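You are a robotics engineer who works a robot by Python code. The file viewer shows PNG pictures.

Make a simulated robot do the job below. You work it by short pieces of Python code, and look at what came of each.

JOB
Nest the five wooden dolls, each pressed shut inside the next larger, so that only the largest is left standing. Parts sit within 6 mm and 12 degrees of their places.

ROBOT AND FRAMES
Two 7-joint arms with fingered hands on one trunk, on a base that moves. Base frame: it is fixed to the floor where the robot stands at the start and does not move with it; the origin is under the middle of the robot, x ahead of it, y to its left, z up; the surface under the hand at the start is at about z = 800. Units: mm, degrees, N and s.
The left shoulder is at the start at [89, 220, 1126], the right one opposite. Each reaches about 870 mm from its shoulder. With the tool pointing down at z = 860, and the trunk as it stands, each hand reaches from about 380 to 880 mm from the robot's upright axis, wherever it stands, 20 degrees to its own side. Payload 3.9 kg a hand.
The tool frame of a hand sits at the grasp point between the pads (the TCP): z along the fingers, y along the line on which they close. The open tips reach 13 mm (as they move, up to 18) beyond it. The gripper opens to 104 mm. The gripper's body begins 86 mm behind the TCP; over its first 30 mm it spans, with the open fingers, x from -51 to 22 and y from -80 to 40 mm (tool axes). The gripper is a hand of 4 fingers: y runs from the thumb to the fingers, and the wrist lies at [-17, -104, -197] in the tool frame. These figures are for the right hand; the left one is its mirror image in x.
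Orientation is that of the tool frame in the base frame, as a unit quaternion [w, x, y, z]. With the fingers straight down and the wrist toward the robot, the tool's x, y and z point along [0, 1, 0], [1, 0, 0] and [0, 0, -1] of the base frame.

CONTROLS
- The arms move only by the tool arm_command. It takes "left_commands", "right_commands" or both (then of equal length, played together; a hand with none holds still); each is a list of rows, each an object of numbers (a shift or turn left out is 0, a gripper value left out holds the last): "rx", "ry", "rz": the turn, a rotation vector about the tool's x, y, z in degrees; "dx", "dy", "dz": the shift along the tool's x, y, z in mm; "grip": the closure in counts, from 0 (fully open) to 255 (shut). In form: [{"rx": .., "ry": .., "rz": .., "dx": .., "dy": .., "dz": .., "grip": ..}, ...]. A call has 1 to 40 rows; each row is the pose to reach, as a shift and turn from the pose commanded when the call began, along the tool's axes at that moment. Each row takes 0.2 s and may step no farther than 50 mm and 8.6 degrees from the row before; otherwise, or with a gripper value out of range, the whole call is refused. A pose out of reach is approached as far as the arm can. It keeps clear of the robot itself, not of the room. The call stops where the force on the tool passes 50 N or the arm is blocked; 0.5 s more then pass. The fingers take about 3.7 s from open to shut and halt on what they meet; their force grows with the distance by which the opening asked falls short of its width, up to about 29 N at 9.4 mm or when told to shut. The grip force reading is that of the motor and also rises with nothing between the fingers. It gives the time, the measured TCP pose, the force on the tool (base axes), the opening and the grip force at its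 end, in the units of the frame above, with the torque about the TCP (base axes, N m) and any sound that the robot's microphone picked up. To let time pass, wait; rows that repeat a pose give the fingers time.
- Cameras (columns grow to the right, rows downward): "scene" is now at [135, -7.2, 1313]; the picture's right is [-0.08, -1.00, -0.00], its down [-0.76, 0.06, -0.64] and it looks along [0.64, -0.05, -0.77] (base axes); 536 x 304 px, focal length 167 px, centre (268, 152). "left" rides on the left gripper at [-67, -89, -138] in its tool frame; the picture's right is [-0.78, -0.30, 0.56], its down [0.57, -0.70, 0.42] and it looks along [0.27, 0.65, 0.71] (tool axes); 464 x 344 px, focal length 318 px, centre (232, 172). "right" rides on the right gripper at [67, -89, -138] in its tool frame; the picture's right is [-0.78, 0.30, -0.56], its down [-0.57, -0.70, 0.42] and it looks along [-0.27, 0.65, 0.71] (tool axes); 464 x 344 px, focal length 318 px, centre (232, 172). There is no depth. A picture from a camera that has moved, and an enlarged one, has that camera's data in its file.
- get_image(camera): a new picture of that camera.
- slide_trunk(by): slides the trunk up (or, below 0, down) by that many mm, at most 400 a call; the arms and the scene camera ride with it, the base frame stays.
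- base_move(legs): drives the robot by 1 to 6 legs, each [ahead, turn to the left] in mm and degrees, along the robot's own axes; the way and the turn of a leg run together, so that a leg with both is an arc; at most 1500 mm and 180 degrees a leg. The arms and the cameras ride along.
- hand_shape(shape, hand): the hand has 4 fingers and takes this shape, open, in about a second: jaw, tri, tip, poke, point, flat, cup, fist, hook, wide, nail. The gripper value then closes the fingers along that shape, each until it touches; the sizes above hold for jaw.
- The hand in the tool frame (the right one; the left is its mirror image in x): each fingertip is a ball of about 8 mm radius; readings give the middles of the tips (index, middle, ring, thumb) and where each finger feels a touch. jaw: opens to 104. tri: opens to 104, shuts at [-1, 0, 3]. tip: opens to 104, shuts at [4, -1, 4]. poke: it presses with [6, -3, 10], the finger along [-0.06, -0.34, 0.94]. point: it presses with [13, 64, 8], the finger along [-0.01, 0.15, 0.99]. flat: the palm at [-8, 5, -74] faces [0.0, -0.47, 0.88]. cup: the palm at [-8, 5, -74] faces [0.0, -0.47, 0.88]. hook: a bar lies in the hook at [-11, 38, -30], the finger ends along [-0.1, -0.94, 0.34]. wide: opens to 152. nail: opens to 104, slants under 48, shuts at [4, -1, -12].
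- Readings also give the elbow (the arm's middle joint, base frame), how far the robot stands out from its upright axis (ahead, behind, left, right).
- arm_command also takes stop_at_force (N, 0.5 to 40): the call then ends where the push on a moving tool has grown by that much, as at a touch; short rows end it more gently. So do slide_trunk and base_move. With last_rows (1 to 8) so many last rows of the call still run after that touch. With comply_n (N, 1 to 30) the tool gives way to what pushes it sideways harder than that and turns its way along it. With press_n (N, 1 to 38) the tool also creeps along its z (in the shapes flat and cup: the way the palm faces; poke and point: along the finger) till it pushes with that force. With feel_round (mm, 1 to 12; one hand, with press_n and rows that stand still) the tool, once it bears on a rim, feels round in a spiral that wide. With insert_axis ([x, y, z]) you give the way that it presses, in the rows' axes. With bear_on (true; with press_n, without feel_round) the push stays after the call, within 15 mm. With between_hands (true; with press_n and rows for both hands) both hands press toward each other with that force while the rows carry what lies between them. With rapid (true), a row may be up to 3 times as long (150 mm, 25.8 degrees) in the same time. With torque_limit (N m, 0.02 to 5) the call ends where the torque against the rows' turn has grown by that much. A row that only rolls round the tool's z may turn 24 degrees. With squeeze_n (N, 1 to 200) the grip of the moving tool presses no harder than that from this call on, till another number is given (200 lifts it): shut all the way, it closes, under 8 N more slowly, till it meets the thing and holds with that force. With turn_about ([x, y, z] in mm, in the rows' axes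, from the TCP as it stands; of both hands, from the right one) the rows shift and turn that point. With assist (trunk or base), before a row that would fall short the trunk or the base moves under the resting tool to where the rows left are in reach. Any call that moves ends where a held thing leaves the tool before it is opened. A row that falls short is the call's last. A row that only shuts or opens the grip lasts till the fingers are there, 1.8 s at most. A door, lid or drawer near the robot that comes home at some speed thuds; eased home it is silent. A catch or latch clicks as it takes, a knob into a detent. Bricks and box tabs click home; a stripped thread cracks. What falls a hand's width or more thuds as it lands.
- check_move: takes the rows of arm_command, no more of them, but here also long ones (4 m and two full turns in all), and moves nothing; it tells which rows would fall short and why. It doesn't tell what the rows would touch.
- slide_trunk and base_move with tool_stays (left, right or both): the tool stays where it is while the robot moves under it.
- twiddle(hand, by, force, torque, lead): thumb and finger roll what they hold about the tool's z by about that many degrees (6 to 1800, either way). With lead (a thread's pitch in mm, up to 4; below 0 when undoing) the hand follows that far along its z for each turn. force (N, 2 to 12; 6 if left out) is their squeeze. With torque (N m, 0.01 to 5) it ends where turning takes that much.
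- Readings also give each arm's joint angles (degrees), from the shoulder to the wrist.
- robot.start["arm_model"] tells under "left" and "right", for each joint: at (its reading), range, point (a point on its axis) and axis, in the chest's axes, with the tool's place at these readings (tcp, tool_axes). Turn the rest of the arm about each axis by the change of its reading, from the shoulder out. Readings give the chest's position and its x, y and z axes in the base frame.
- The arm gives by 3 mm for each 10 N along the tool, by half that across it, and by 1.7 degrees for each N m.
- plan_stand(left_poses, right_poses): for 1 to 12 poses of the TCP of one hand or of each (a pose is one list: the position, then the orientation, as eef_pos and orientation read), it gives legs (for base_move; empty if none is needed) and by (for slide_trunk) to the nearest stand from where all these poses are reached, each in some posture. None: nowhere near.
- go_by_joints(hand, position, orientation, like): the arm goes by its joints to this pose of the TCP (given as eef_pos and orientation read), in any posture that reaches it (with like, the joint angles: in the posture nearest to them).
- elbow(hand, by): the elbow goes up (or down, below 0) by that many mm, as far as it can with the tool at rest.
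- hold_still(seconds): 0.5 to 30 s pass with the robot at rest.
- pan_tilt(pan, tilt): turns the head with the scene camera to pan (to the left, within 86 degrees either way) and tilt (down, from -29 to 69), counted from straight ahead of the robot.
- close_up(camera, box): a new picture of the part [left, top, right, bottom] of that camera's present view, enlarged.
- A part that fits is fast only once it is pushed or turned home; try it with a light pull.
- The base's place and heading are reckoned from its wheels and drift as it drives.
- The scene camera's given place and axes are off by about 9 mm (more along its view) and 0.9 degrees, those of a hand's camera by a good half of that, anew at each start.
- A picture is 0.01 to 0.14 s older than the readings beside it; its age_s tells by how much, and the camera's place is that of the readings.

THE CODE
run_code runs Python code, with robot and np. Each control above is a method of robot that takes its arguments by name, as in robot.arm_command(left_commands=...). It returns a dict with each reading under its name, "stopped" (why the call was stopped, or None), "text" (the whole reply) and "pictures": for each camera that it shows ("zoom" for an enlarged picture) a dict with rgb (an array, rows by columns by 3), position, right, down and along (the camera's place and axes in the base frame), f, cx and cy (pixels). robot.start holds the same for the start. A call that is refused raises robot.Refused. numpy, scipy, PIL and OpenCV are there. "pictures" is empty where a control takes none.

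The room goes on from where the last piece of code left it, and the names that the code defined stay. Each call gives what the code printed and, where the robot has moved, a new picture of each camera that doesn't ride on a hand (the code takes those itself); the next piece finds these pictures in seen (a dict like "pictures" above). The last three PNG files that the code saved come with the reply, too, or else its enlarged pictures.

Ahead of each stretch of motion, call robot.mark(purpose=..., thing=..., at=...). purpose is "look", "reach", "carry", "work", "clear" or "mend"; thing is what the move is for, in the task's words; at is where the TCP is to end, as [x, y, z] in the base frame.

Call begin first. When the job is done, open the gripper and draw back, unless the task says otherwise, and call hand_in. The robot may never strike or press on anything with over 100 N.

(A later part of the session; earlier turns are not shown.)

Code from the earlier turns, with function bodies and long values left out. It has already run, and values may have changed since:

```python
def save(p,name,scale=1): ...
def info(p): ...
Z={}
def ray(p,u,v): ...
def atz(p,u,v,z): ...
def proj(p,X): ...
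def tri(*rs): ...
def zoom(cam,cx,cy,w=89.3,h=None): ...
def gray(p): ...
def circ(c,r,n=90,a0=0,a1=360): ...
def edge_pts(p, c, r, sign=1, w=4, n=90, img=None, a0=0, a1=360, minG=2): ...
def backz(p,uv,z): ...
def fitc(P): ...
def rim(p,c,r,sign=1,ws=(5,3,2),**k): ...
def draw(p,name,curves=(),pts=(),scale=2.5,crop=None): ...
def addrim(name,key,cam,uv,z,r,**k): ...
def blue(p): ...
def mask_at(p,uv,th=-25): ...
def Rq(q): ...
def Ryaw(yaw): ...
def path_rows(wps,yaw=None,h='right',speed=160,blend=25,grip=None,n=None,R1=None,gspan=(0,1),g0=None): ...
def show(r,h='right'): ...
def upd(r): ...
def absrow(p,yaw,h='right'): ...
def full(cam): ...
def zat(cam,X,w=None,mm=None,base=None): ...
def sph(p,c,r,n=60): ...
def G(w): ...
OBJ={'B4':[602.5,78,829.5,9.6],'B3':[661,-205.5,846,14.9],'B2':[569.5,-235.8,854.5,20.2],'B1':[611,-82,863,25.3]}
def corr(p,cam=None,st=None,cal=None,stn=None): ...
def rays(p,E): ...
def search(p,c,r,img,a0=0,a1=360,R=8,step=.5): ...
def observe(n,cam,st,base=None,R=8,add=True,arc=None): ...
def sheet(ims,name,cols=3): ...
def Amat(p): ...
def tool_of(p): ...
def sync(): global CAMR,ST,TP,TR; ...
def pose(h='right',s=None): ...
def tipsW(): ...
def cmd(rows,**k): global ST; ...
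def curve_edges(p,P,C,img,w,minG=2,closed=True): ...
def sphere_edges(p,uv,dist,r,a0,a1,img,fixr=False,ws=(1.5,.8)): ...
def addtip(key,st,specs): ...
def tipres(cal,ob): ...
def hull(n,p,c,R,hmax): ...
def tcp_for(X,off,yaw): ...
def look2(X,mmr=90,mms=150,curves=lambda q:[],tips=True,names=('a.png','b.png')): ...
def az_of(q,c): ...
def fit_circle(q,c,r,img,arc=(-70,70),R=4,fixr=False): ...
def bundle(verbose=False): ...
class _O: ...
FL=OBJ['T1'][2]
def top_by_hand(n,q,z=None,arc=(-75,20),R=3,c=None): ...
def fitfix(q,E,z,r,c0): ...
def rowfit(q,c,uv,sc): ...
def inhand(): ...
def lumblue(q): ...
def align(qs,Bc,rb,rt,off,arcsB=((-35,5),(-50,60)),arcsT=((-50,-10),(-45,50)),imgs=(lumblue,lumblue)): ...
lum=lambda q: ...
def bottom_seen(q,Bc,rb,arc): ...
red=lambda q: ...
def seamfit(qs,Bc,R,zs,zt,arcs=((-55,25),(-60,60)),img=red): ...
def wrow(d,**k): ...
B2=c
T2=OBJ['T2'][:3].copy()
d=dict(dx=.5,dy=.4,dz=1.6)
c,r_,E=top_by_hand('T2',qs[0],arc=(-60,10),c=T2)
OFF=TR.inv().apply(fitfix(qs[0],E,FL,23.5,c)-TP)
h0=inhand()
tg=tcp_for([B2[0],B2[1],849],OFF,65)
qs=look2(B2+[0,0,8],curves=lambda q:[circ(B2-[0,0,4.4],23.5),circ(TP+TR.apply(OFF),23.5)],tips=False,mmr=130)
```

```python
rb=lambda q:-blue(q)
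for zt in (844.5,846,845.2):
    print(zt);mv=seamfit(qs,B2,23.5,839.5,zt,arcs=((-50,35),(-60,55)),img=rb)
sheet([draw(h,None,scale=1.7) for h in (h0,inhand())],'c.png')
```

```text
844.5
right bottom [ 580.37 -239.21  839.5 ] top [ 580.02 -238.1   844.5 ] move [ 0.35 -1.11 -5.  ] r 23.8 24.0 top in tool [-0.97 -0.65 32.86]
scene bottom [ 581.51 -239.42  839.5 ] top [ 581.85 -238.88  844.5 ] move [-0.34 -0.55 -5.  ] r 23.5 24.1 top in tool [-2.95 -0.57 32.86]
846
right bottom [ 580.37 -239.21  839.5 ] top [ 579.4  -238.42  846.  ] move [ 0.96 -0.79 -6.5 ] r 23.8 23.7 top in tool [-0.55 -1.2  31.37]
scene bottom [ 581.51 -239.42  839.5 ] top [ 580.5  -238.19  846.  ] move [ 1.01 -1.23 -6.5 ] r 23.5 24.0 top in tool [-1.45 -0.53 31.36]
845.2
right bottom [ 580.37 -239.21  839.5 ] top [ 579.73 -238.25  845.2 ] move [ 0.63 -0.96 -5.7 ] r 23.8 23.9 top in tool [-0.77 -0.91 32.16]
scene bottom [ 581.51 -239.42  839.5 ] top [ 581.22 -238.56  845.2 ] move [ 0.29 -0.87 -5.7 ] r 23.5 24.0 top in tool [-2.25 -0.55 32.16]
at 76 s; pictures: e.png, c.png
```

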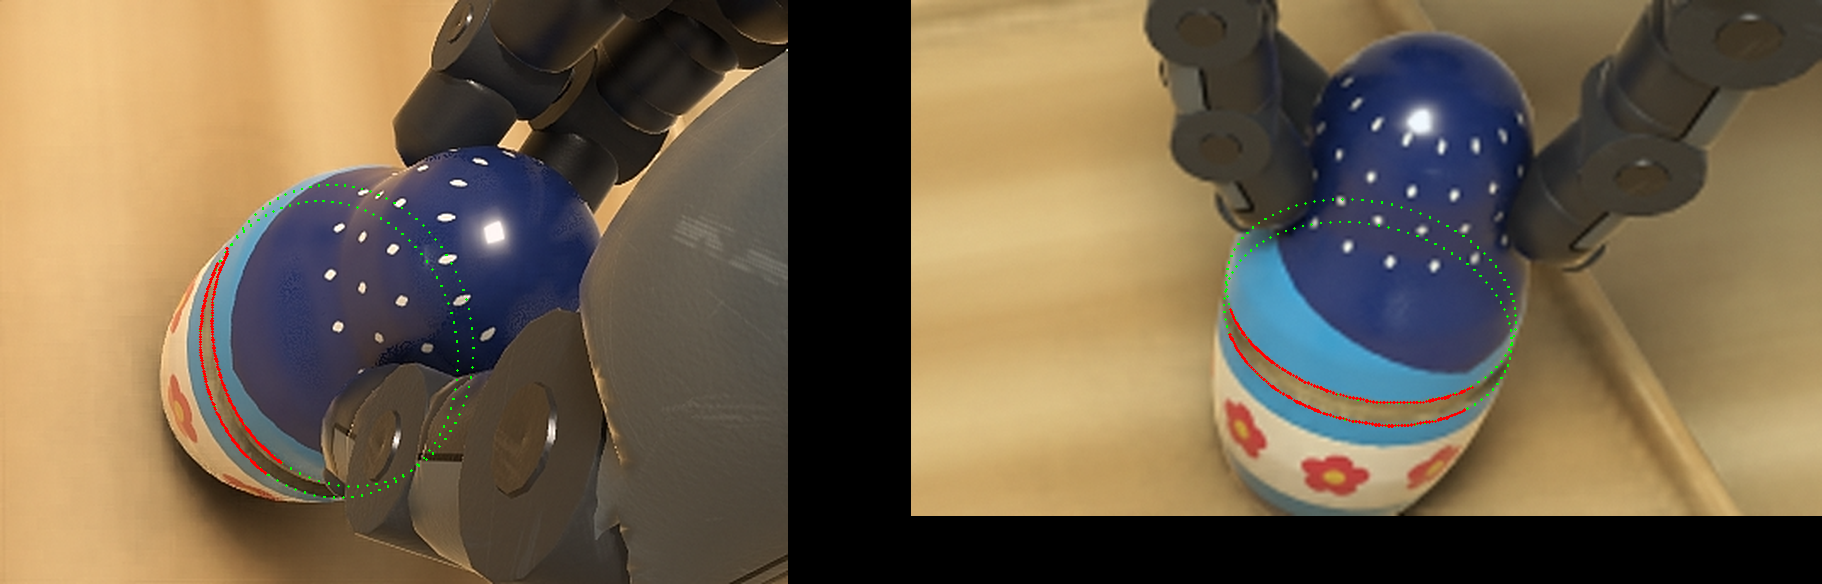

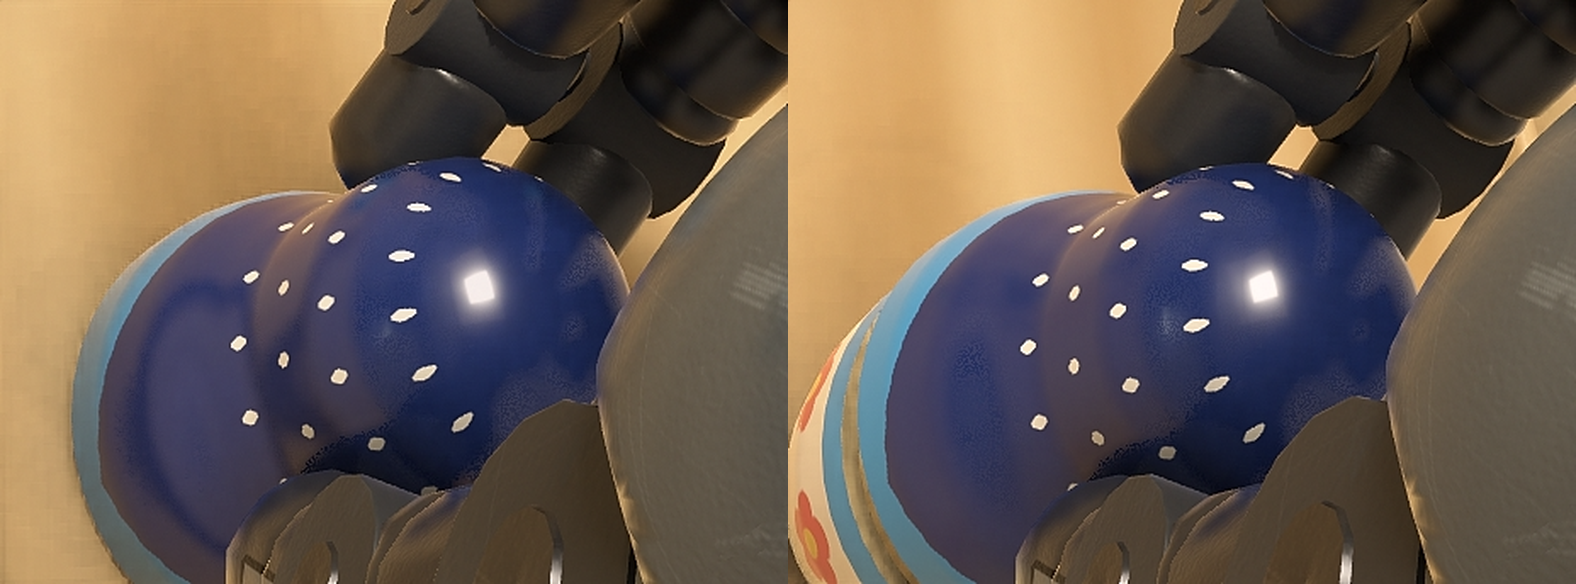

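```python
m=[.3,-1.2]
r=cmd([wrow(m+[z]) for z in (0,-.7,-2,-3.5,-4.7,-5.5)],stop_at_force=3)
qs=look2(B2+[0,0,6],tips=False,mmr=130)
```

```text
stopped stopped in row 6 (right hand): the force on the tool changed by as much as was asked; the commanded pose now lies on the row's line, as far along as the tool got t 78.4
 pos [ 581.  -239.1  876.3] yaw 64.7 z axis [-0.2 -0.2] F [-0.2, 0.4, 2.1] w 25.4 gf 4.9
 tips [[10.1, 20.0, 3.5], [-11.3, 20.5, 4.2], [-29.8, -4.6, -62.3], [0.2, -23.8, 3.4]] q [42.3, 71.6, -38.6, 103.4, 99.8, -62.2, -32.5] elbow [225.4, -470.9, 1071.2] chest [-0.6, -0.8, 1115.8]
  | right_touch: [[4.8, 15.3, 4.1], [-7.5, 15.8, 7.4], -, [1.1, -17.5, 4.4]]
  | right joints allow a turn about the tool's z of: [180.0, -150.0]
  | stopped in row 6 (right hand): the force on the tool changed by as much as was asked; the commanded pose now lies on the row's line, as far along as the tool got
 st 35 tool(cam) [ 579.33 -238.88  876.16] yaw 64.81 tilt [-0.15 -0.09]
at 78 s; pictures: scene, a.png, b.png
```

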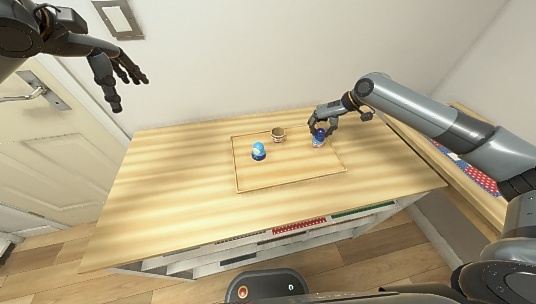

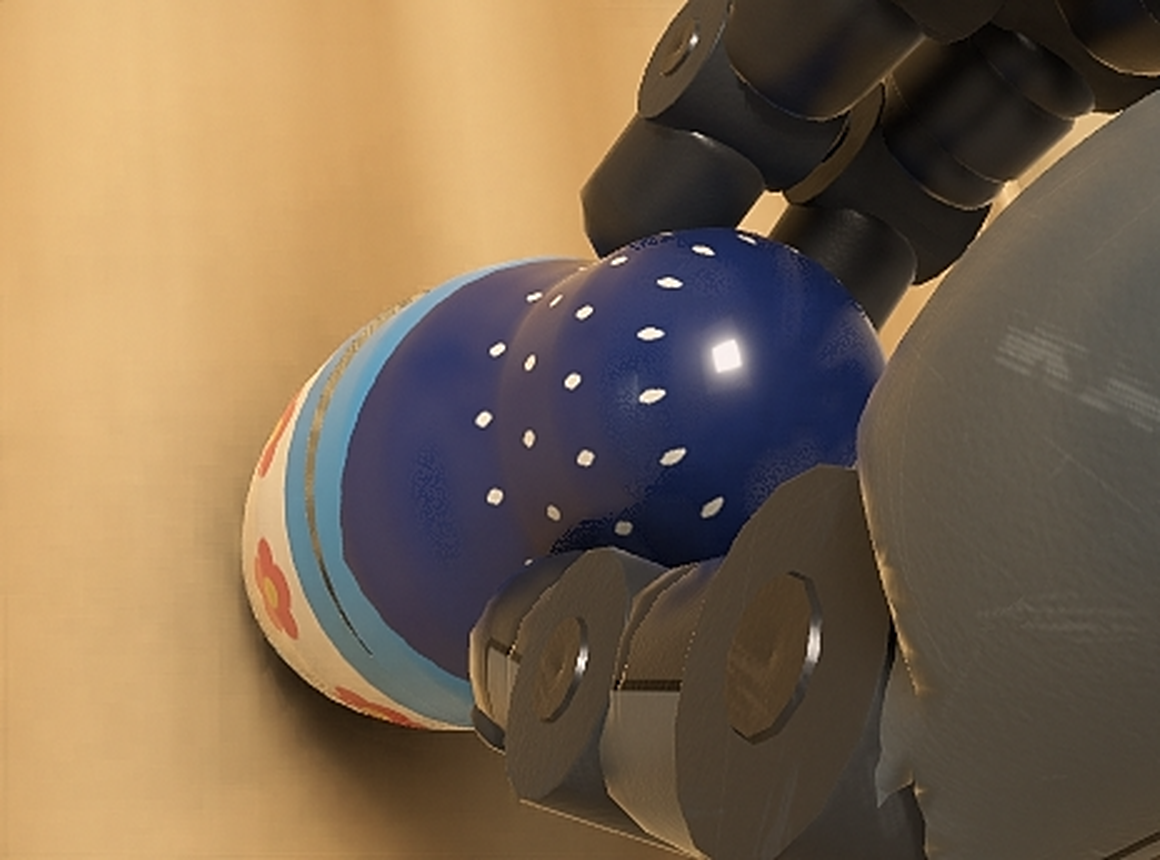

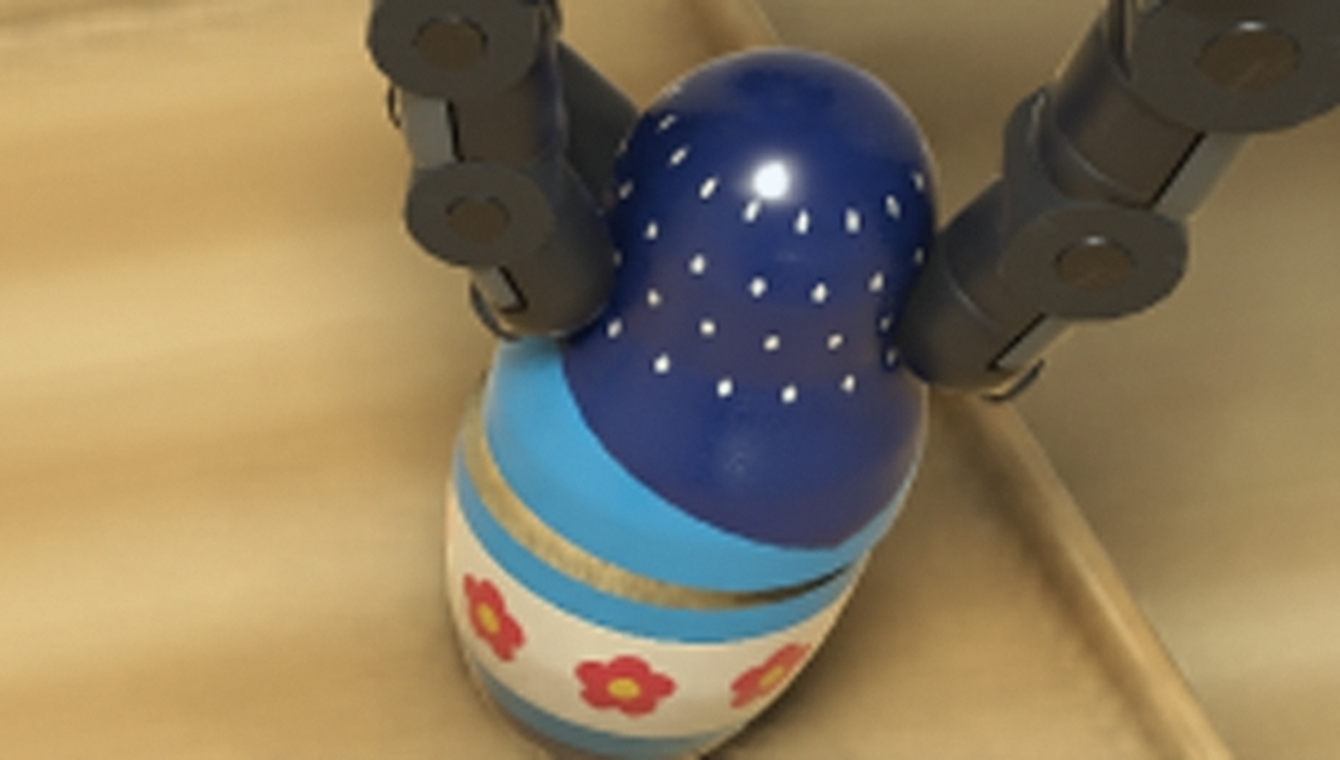

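```python
r=cmd([wrow([0,0,2]),wrow([.4,.7,3.3])])
qs=look2(B2+[0,0,6],tips=False,mmr=130)
for zt in (843,844,845):
    print(zt);mv=seamfit(qs,B2,23.5,839.5,zt,arcs=((-50,35),(-60,55)),img=rb)
```

```text
stopped None t 79.2
 pos [ 580.2 -238.3  880. ] yaw 64.7 z axis [-0.3 -0.2] F [-0.3, -0.3, -0.3] w 26.0 gf 4.8
 tips [[10.1, 20.0, 3.5], [-11.3, 20.5, 4.2], [-29.8, -4.6, -62.3], [1.0, -24.0, 2.6]] q [42.5, 71.7, -38.4, 103.5, 99.9, -62.5, -32.3] elbow [223.1, -468.7, 1071.6] chest [-0.4, -0.8, 1115.8]
  | right_touch: [[5.3, 15.5, 4.4], [-7.8, 15.1, 5.5], -, [1.2, -16.9, 3.1]]
  | right joints allow a turn about the tool's z of: [180.0, -150.0]
 st 36 tool(cam) [ 579.15 -239.09  880.46] yaw 64.89 tilt [-0.12 -0.14]
843
right bottom [ 580.44 -238.66  839.5 ] top [ 581.48 -238.66  843.  ] move [-1.04 -0.   -3.5 ] r 23.7 24.8 top in tool [-1.96  1.5  37.46]
scene bottom [ 581.48 -239.33  839.5 ] top [ 582.74 -242.26  843.  ] move [-1.26  2.93 -3.5 ] r 23.5 25.7 top in tool [-4.63 -1.23 37.46]
844
right bottom [ 580.44 -238.66  839.5 ] top [ 581.06 -238.88  844.  ] move [-0.63  0.22 -4.5 ] r 23.7 24.7 top in tool [-1.68  1.12 36.46]
scene bottom [ 581.48 -239.33  839.5 ] top [ 582.89 -241.52  844.  ] move [-1.41  2.19 -4.5 ] r 23.5 24.8 top in tool [-4.45 -0.5  36.46]
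845
right bottom [ 580.44 -238.66  839.5 ] top [ 580.65 -239.09  845.  ] move [-0.22  0.43 -5.5 ] r 23.7 24.6 top in tool [-1.4   0.75 35.46]
scene bottom [ 581.48 -239.33  839.5 ] top [ 582.49 -240.83  845.  ] move [-1.02  1.5  -5.5 ] r 23.5 23.8 top in tool [-3.8  -0.05 35.46]
at 79 s; pictures: scene, a.png, b.png, e.png
```

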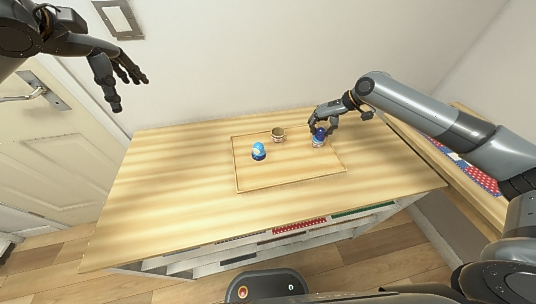

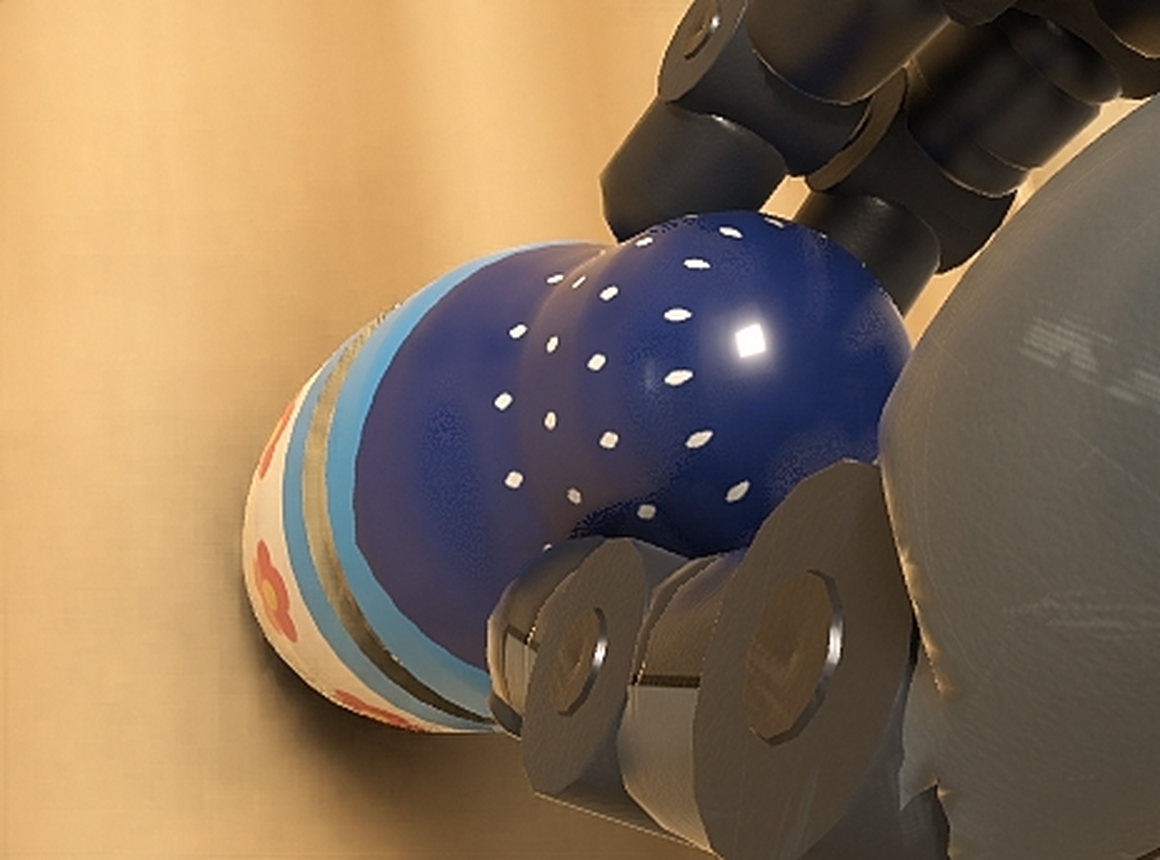

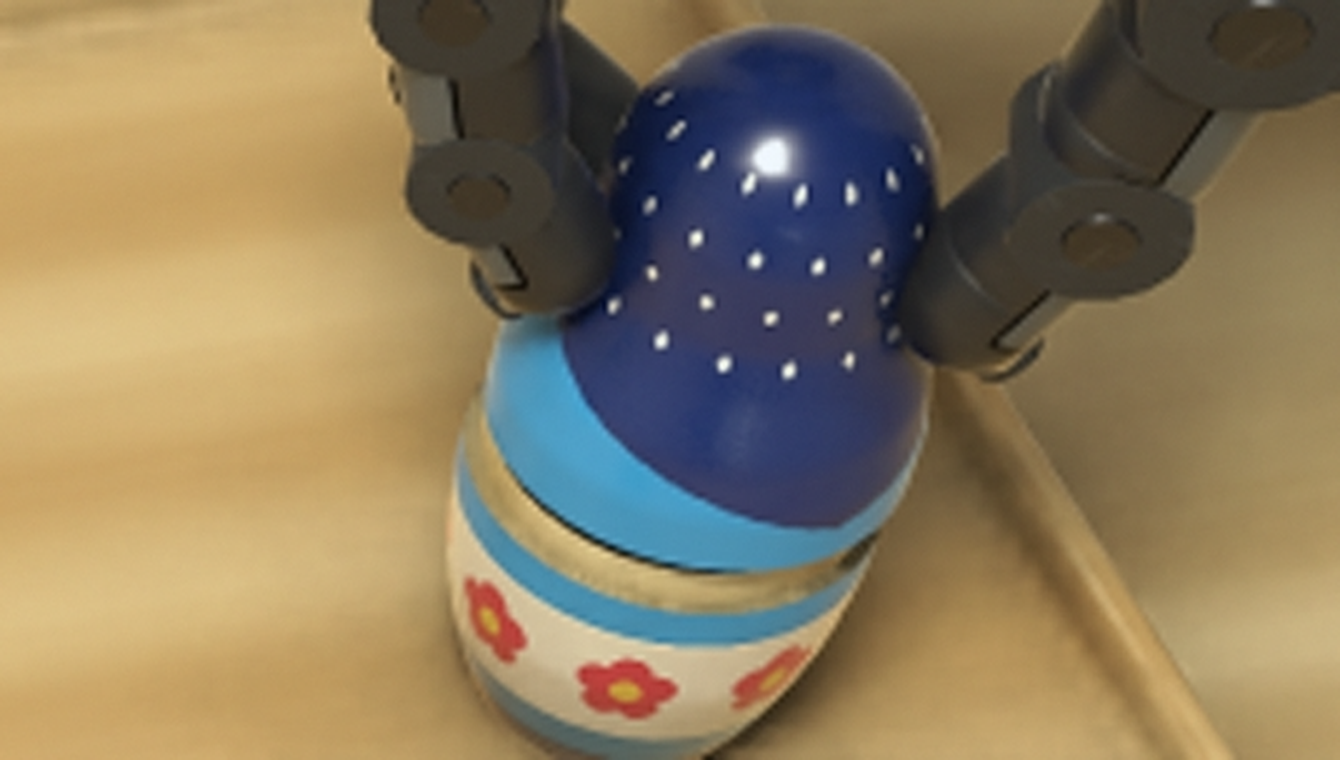

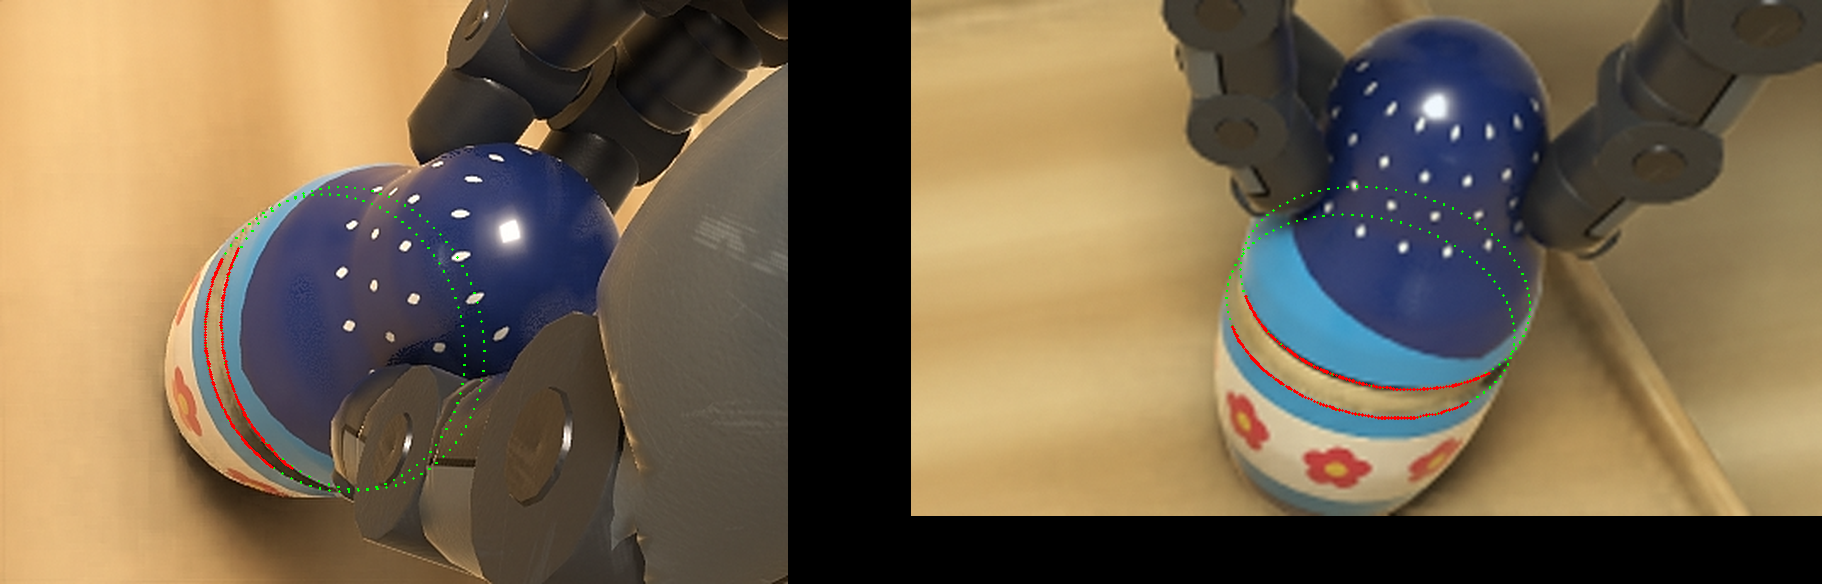

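```python
for zt in (847,849,848):
    print(zt);mv=seamfit(qs,B2,23.5,839.5,zt,arcs=((-50,35),(-60,55)),img=rb)
print('at contact');q35=[corr(Z['right35'],'right',35),corr(Z['scene35'],'scene',35)]
sheet([draw(h,None,scale=1.7) for h in (h0,inhand())],'c.png')
import shutil;shutil.copy('e.png','f.png')
for zt in (843,844): print(zt);seamfit(q35,B2,23.5,839.5,zt,arcs=((-60,-10),(-70,20)),img=rb)
```

```text
847
right bottom [ 580.44 -238.66  839.5 ] top [ 579.82 -239.53  847.  ] move [ 0.61  0.87 -7.5 ] r 23.7 24.3 top in tool [-0.83 -0.01 33.46]
scene bottom [ 581.48 -239.33  839.5 ] top [ 580.8  -239.85  847.  ] move [ 0.68  0.52 -7.5 ] r 23.5 23.3 top in tool [-1.85  0.12 33.46]
849
right bottom [ 580.44 -238.66  839.5 ] top [ 579.   -239.98  849.  ] move [ 1.43  1.32 -9.5 ] r 23.7 24.0 top in tool [-0.27 -0.77 31.47]
scene bottom [ 581.48 -239.33  839.5 ] top [ 579.   -238.92  849.  ] move [ 2.47 -0.41 -9.5 ] r 23.5 23.2 top in tool [ 0.17  0.19 31.46]
848
right bottom [ 580.44 -238.66  839.5 ] top [ 579.41 -239.76  848.  ] move [ 1.02  1.1  -8.5 ] r 23.7 24.1 top in tool [-0.55 -0.39 32.47]
scene bottom [ 581.48 -239.33  839.5 ] top [ 579.9  -239.39  848.  ] move [ 1.58  0.05 -8.5 ] r 23.5 23.3 top in tool [-0.84  0.15 32.46]
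at contact
843
right bottom [ 580.57 -238.29  839.5 ] top [ 580.11 -239.64  843.  ] move [ 0.45  1.35 -3.5 ] r 23.5 23.8 top in tool [-1.14  0.03 37.46]
scene bottom [ 581.99 -239.27  839.5 ] top [ 581.71 -241.08  843.  ] move [ 0.28  1.81 -3.5 ] r 23.2 23.9 top in tool [-3.2  -0.59 37.46]
844
right bottom [ 580.57 -238.29  839.5 ] top [ 579.7  -239.93  844.  ] move [ 0.87  1.63 -4.5 ] r 23.5 23.6 top in tool [-0.88 -0.41 36.47]
scene bottom [ 581.99 -239.27  839.5 ] top [ 580.81 -240.63  844.  ] move [ 1.19  1.36 -4.5 ] r 23.2 23.9 top in tool [-2.19 -0.58 36.46]
at 79 s; pictures: c.png, f.png, e.png
```

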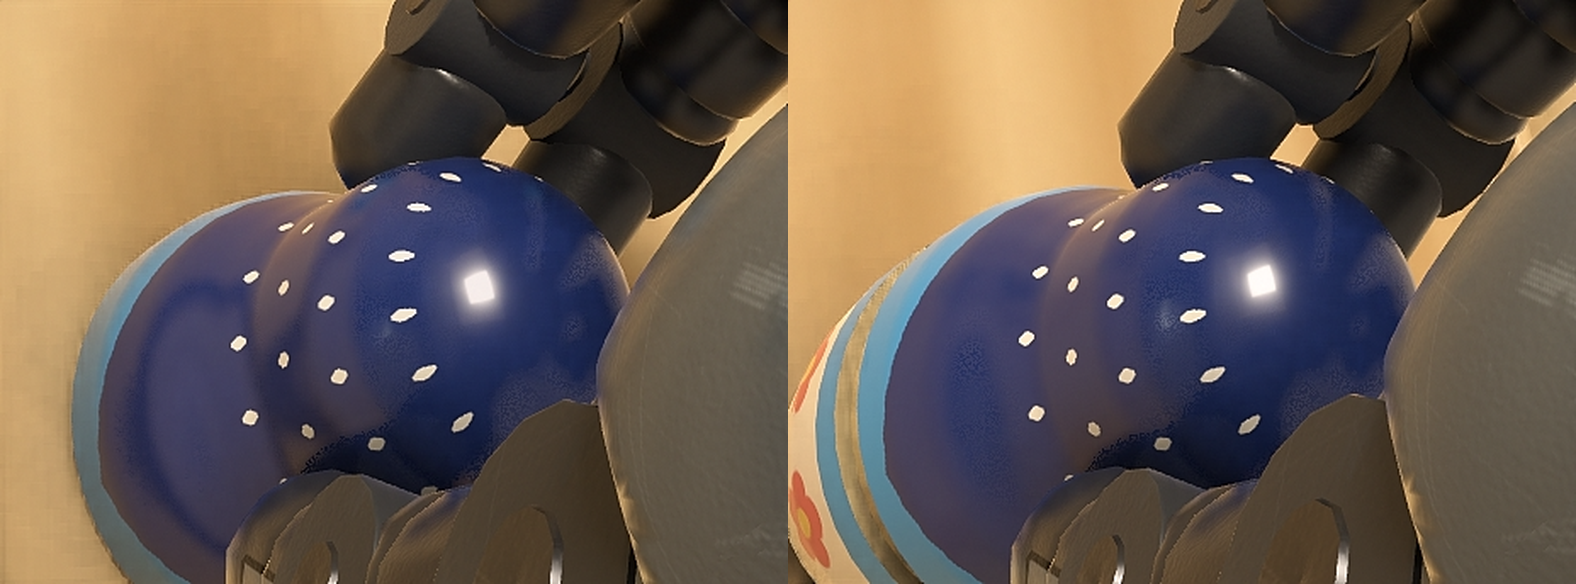

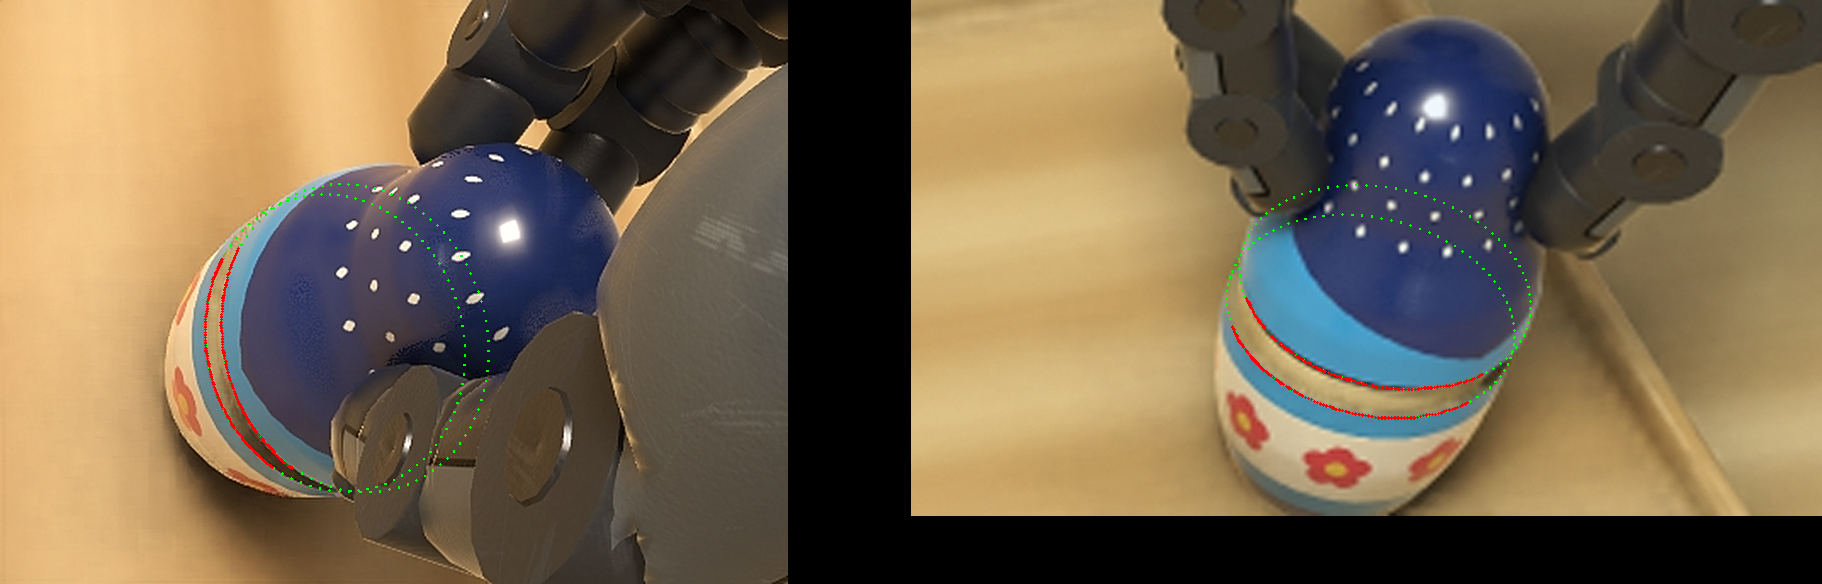

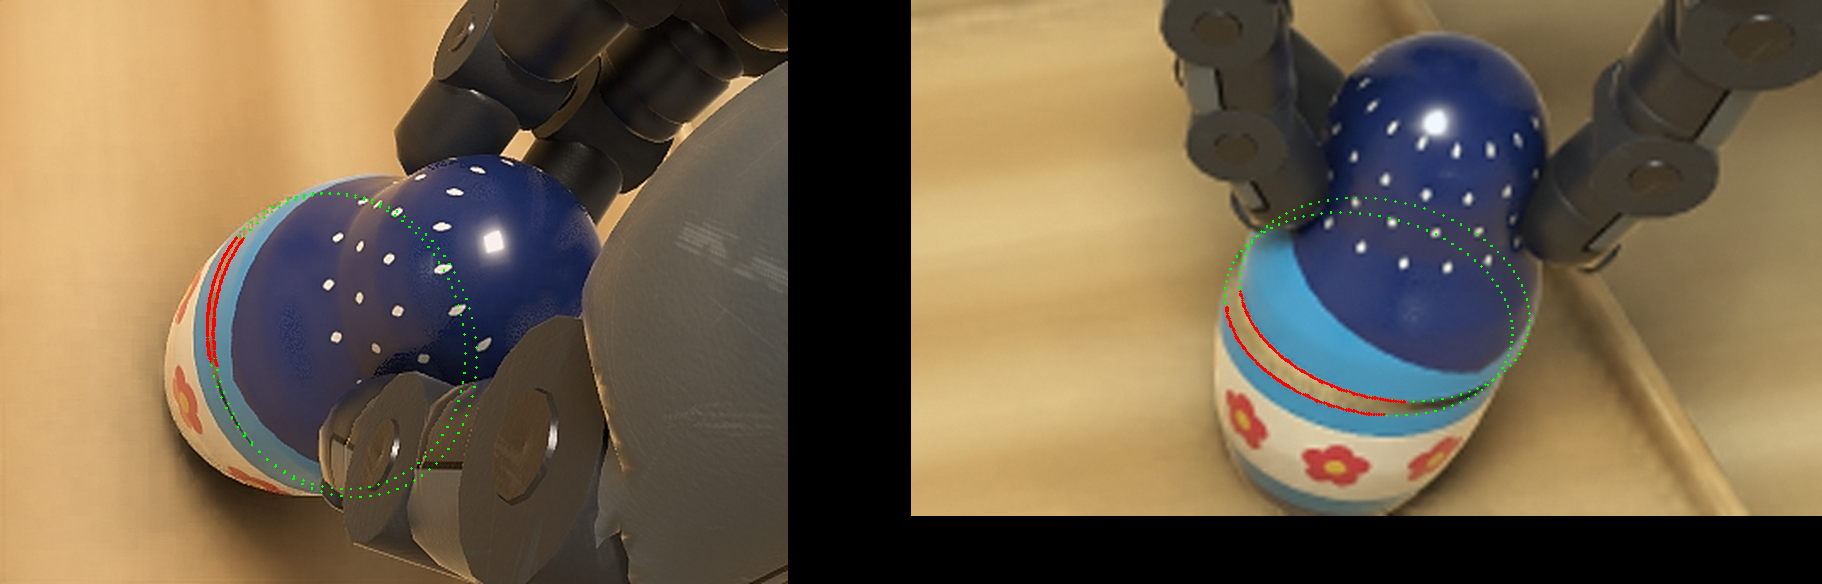

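```python
m=[.65,.8]
r=cmd([wrow(m+[z]) for z in (-.5,-2,-3.5,-5,-6.5,-8,-8.8)],stop_at_force=3)
qs=look2(B2+[0,0,6],tips=False,mmr=130)
```

```text
stopped stopped in row 7 (right hand): the force on the tool changed by as much as was asked; the commanded pose now lies on the row's line, as far along as the tool got t 81.0
 pos [ 581.3 -237.5  874.8] yaw 64.7 z axis [-0.2 -0.2] F [0.1, 0.2, 1.4] w 25.0 gf 4.0
 tips [[10.1, 20.0, 3.5], [-11.3, 20.5, 4.2], [-29.7, -5.8, -61.9], [-0.7, -23.6, 2.5]] q [42.2, 71.1, -38.8, 103.2, 99.3, -62.1, -32.4] elbow [225.7, -472.2, 1070.7] chest [-0.6, -0.8, 1115.8]
  | right_touch: [[5.3, 15.1, 4.3], [-7.2, 15.3, 7.3], -, [-0.6, -18.2, 3.4]]
  | right joints allow a turn about the tool's z of: [180.0, -150.0]
  | stopped in row 7 (right hand): the force on the tool changed by as much as was asked; the commanded pose now lies on the row's line, as far along as the tool got
 st 37 tool(cam) [ 580.31 -236.2   873.64] yaw 64.88 tilt [-0.14 -0.14]
at 81 s; pictures: scene, a.png, b.png
```

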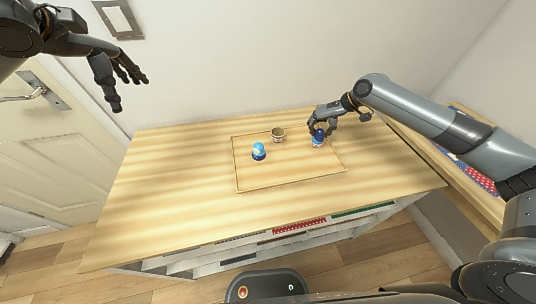

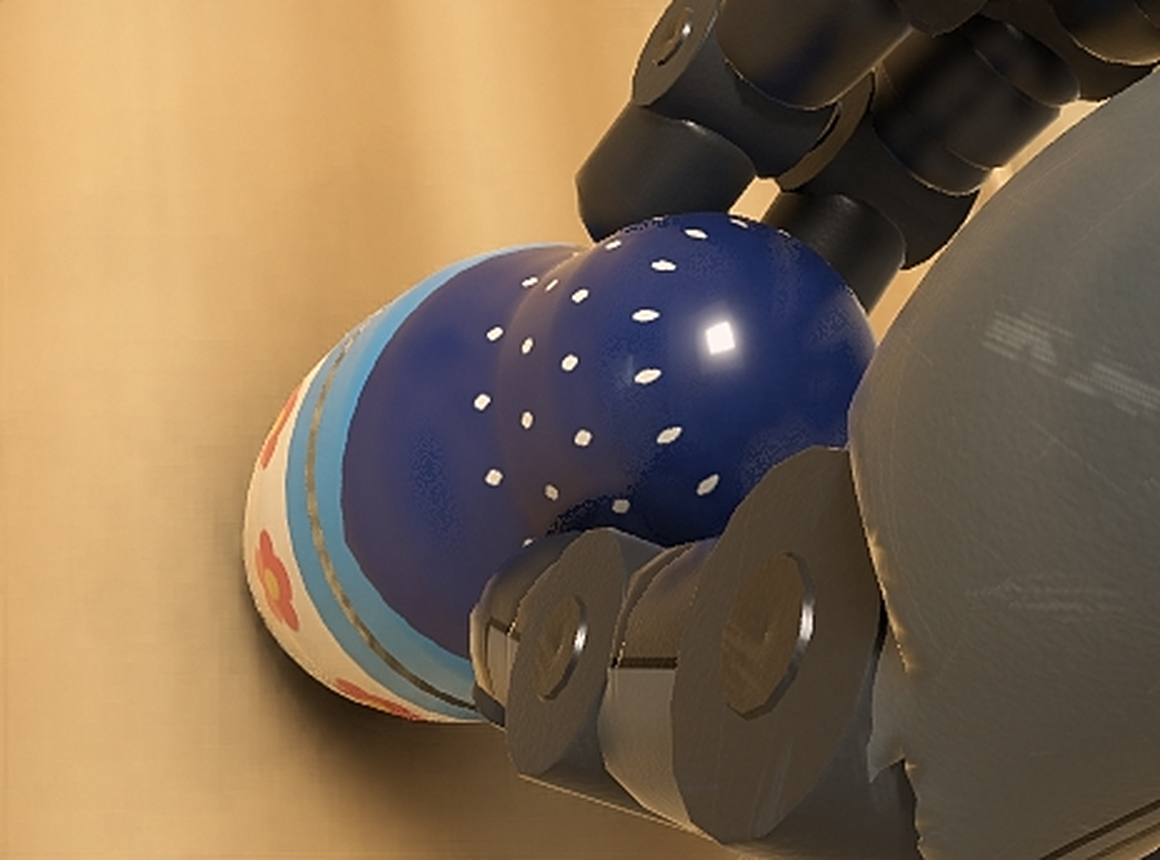

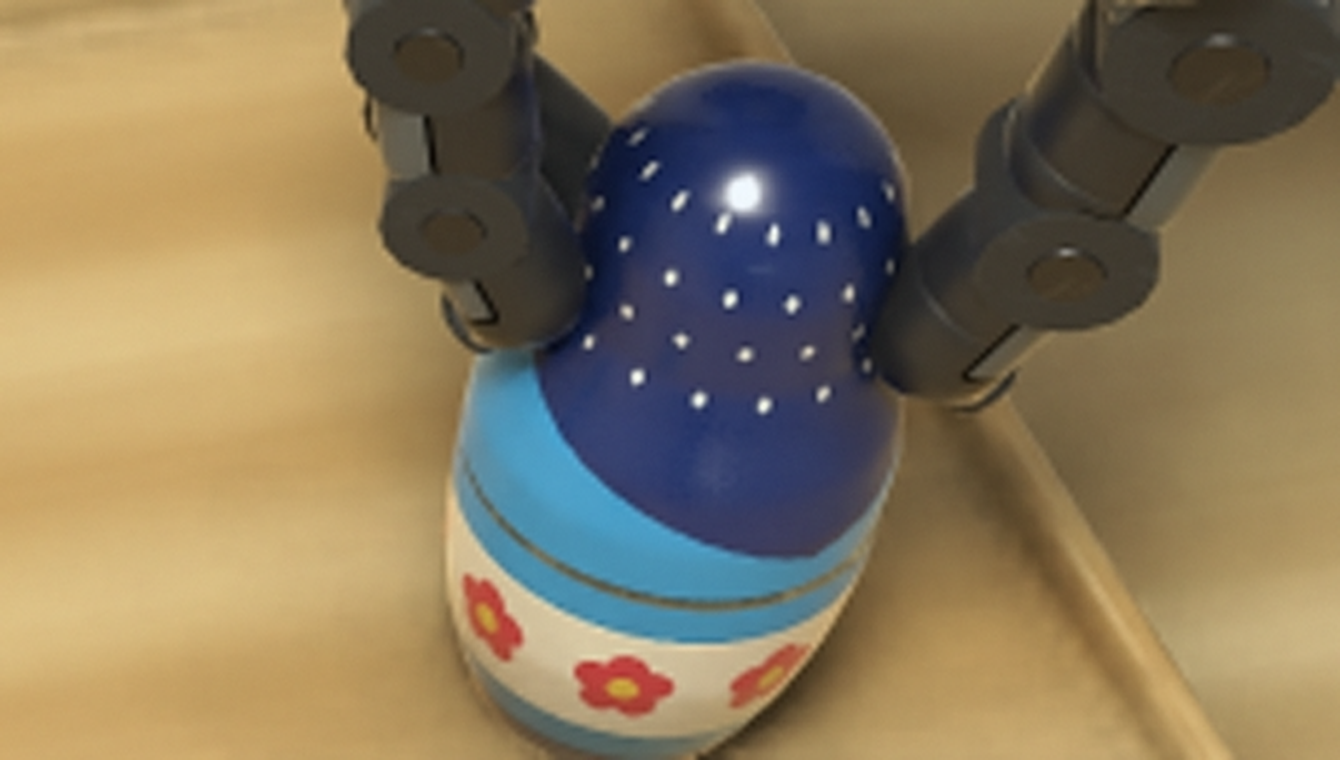

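```python
robot.mark(purpose='work',thing='second largest doll',at=[580,-237,870])
r=cmd([dict(dz=1.5,grip=255)]+[dict(dz=z) for z in (3.5,5.5,7.5,9.5,11.5,13)],squeeze_n=12,stop_at_force=22)
qs=look2(B2+[0,0,6],tips=False,mmr=130)
```

```text
stopped None t 82.7
 pos [ 582.5 -235.9  870.7] yaw 64.7 z axis [ 0.6 -0. ] F [-1.2, 0.6, 14.9] w 25.5 gf 11.5
 tips [[9.1, 19.1, 4.4], [-11.3, 20.5, 4.2], [-29.8, -4.3, -64.1], [-0.6, -22.5, 3.6]] q [41.7, 70.8, -38.8, 103.0, 98.8, -61.3, -33.0] elbow [225.3, -469.8, 1066.0] chest [-2.1, 0.2, 1115.7]
  | right_touch: [[6.0, 15.4, 4.4], [-7.6, 15.9, 10.2], -, [-0.4, -18.2, 3.3]]
  | right joints allow a turn about the tool's z of: [180.0, -150.0]
  | heard: snap
 st 38 tool(cam) [ 579.62 -237.52  870.2 ] yaw 64.83 tilt [ 0.59 -0.03]
at 83 s; pictures: scene, a.png, b.png
```

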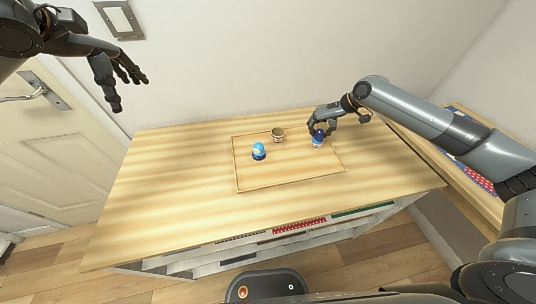

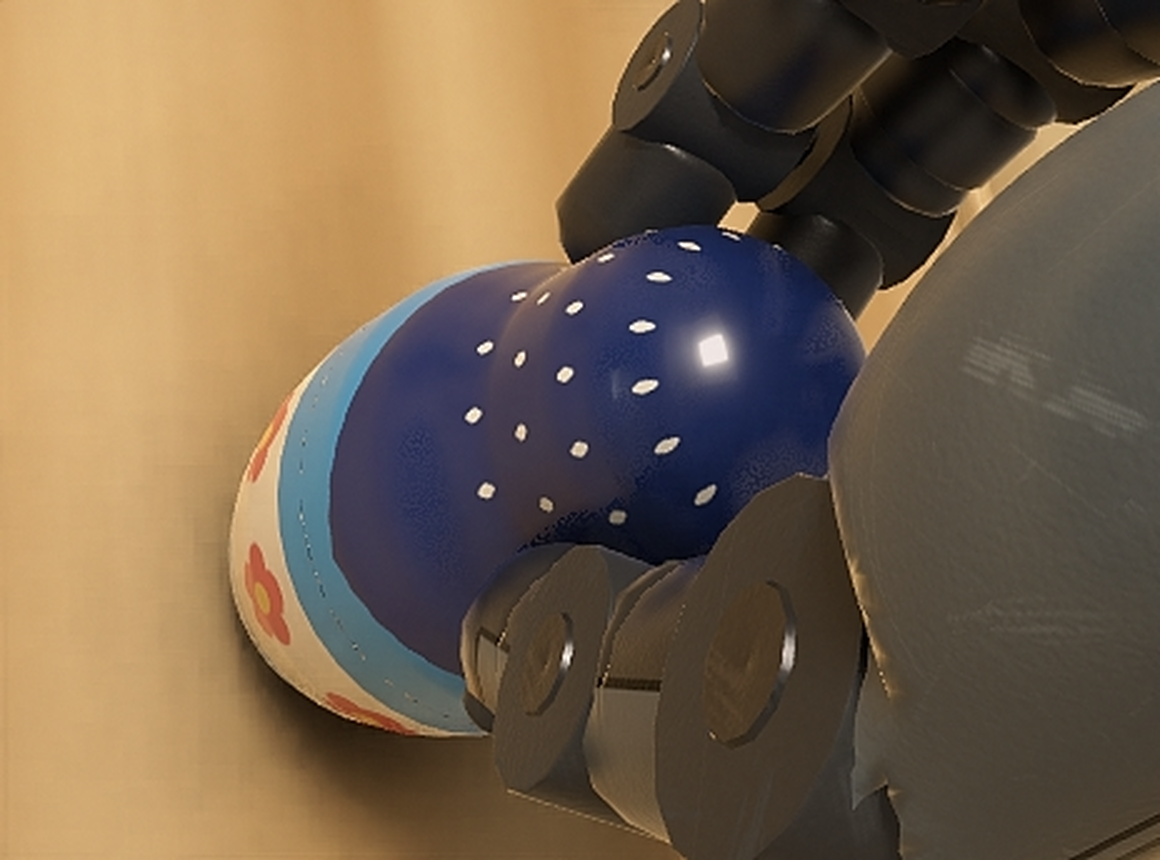

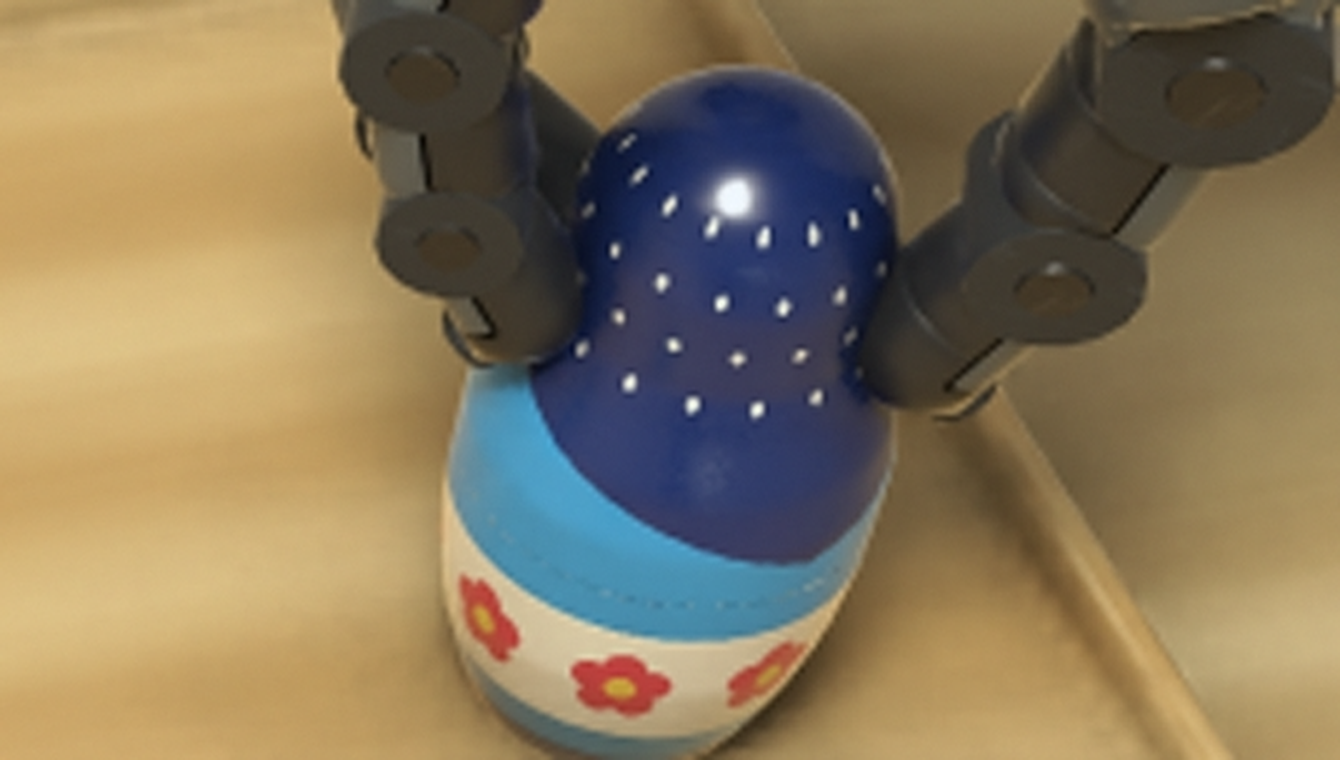

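```python
r=cmd([dict(dz=-8,grip=255),dict(dz=-14),dict(dz=-19),dict(dz=-22)],squeeze_n=5.5)
qs=look2(B2+[0,0,8],tips=False,mmr=140,curves=lambda q:[circ(TP+TR.apply(OFF),23.5)])
h1=inhand();sheet([draw(h,None,scale=1.7) for h in (h0,h1)],'c.png')
```

```text
stopped None t 83.8
 pos [ 581.8 -237.   883. ] yaw 64.6 z axis [-0.1 -0.1] F [-0.6, 0.1, -0.9] w 25.1 gf 5.5
 tips [[9.5, 19.2, 4.5], [-10.5, 18.8, 5.2], [-29.8, -4.3, -64.1], [1.0, -23.5, 3.4]] q [42.7, 71.4, -38.0, 103.3, 99.7, -63.2, -32.1] elbow [225.9, -471.0, 1072.0] chest [0.2, -0.3, 1115.5]
  | right_touch: [[6.0, 15.7, 4.1], [-7.6, 15.0, 7.1], -, [0.9, -17.6, 2.7]]
  | right joints allow a turn about the tool's z of: [180.0, -150.0]
 st 39 tool(cam) [ 581.11 -237.75  882.32] yaw 64.88 tilt [-0.1  -0.12]
at 84 s; pictures: scene, a.png, b.png, c.png
```

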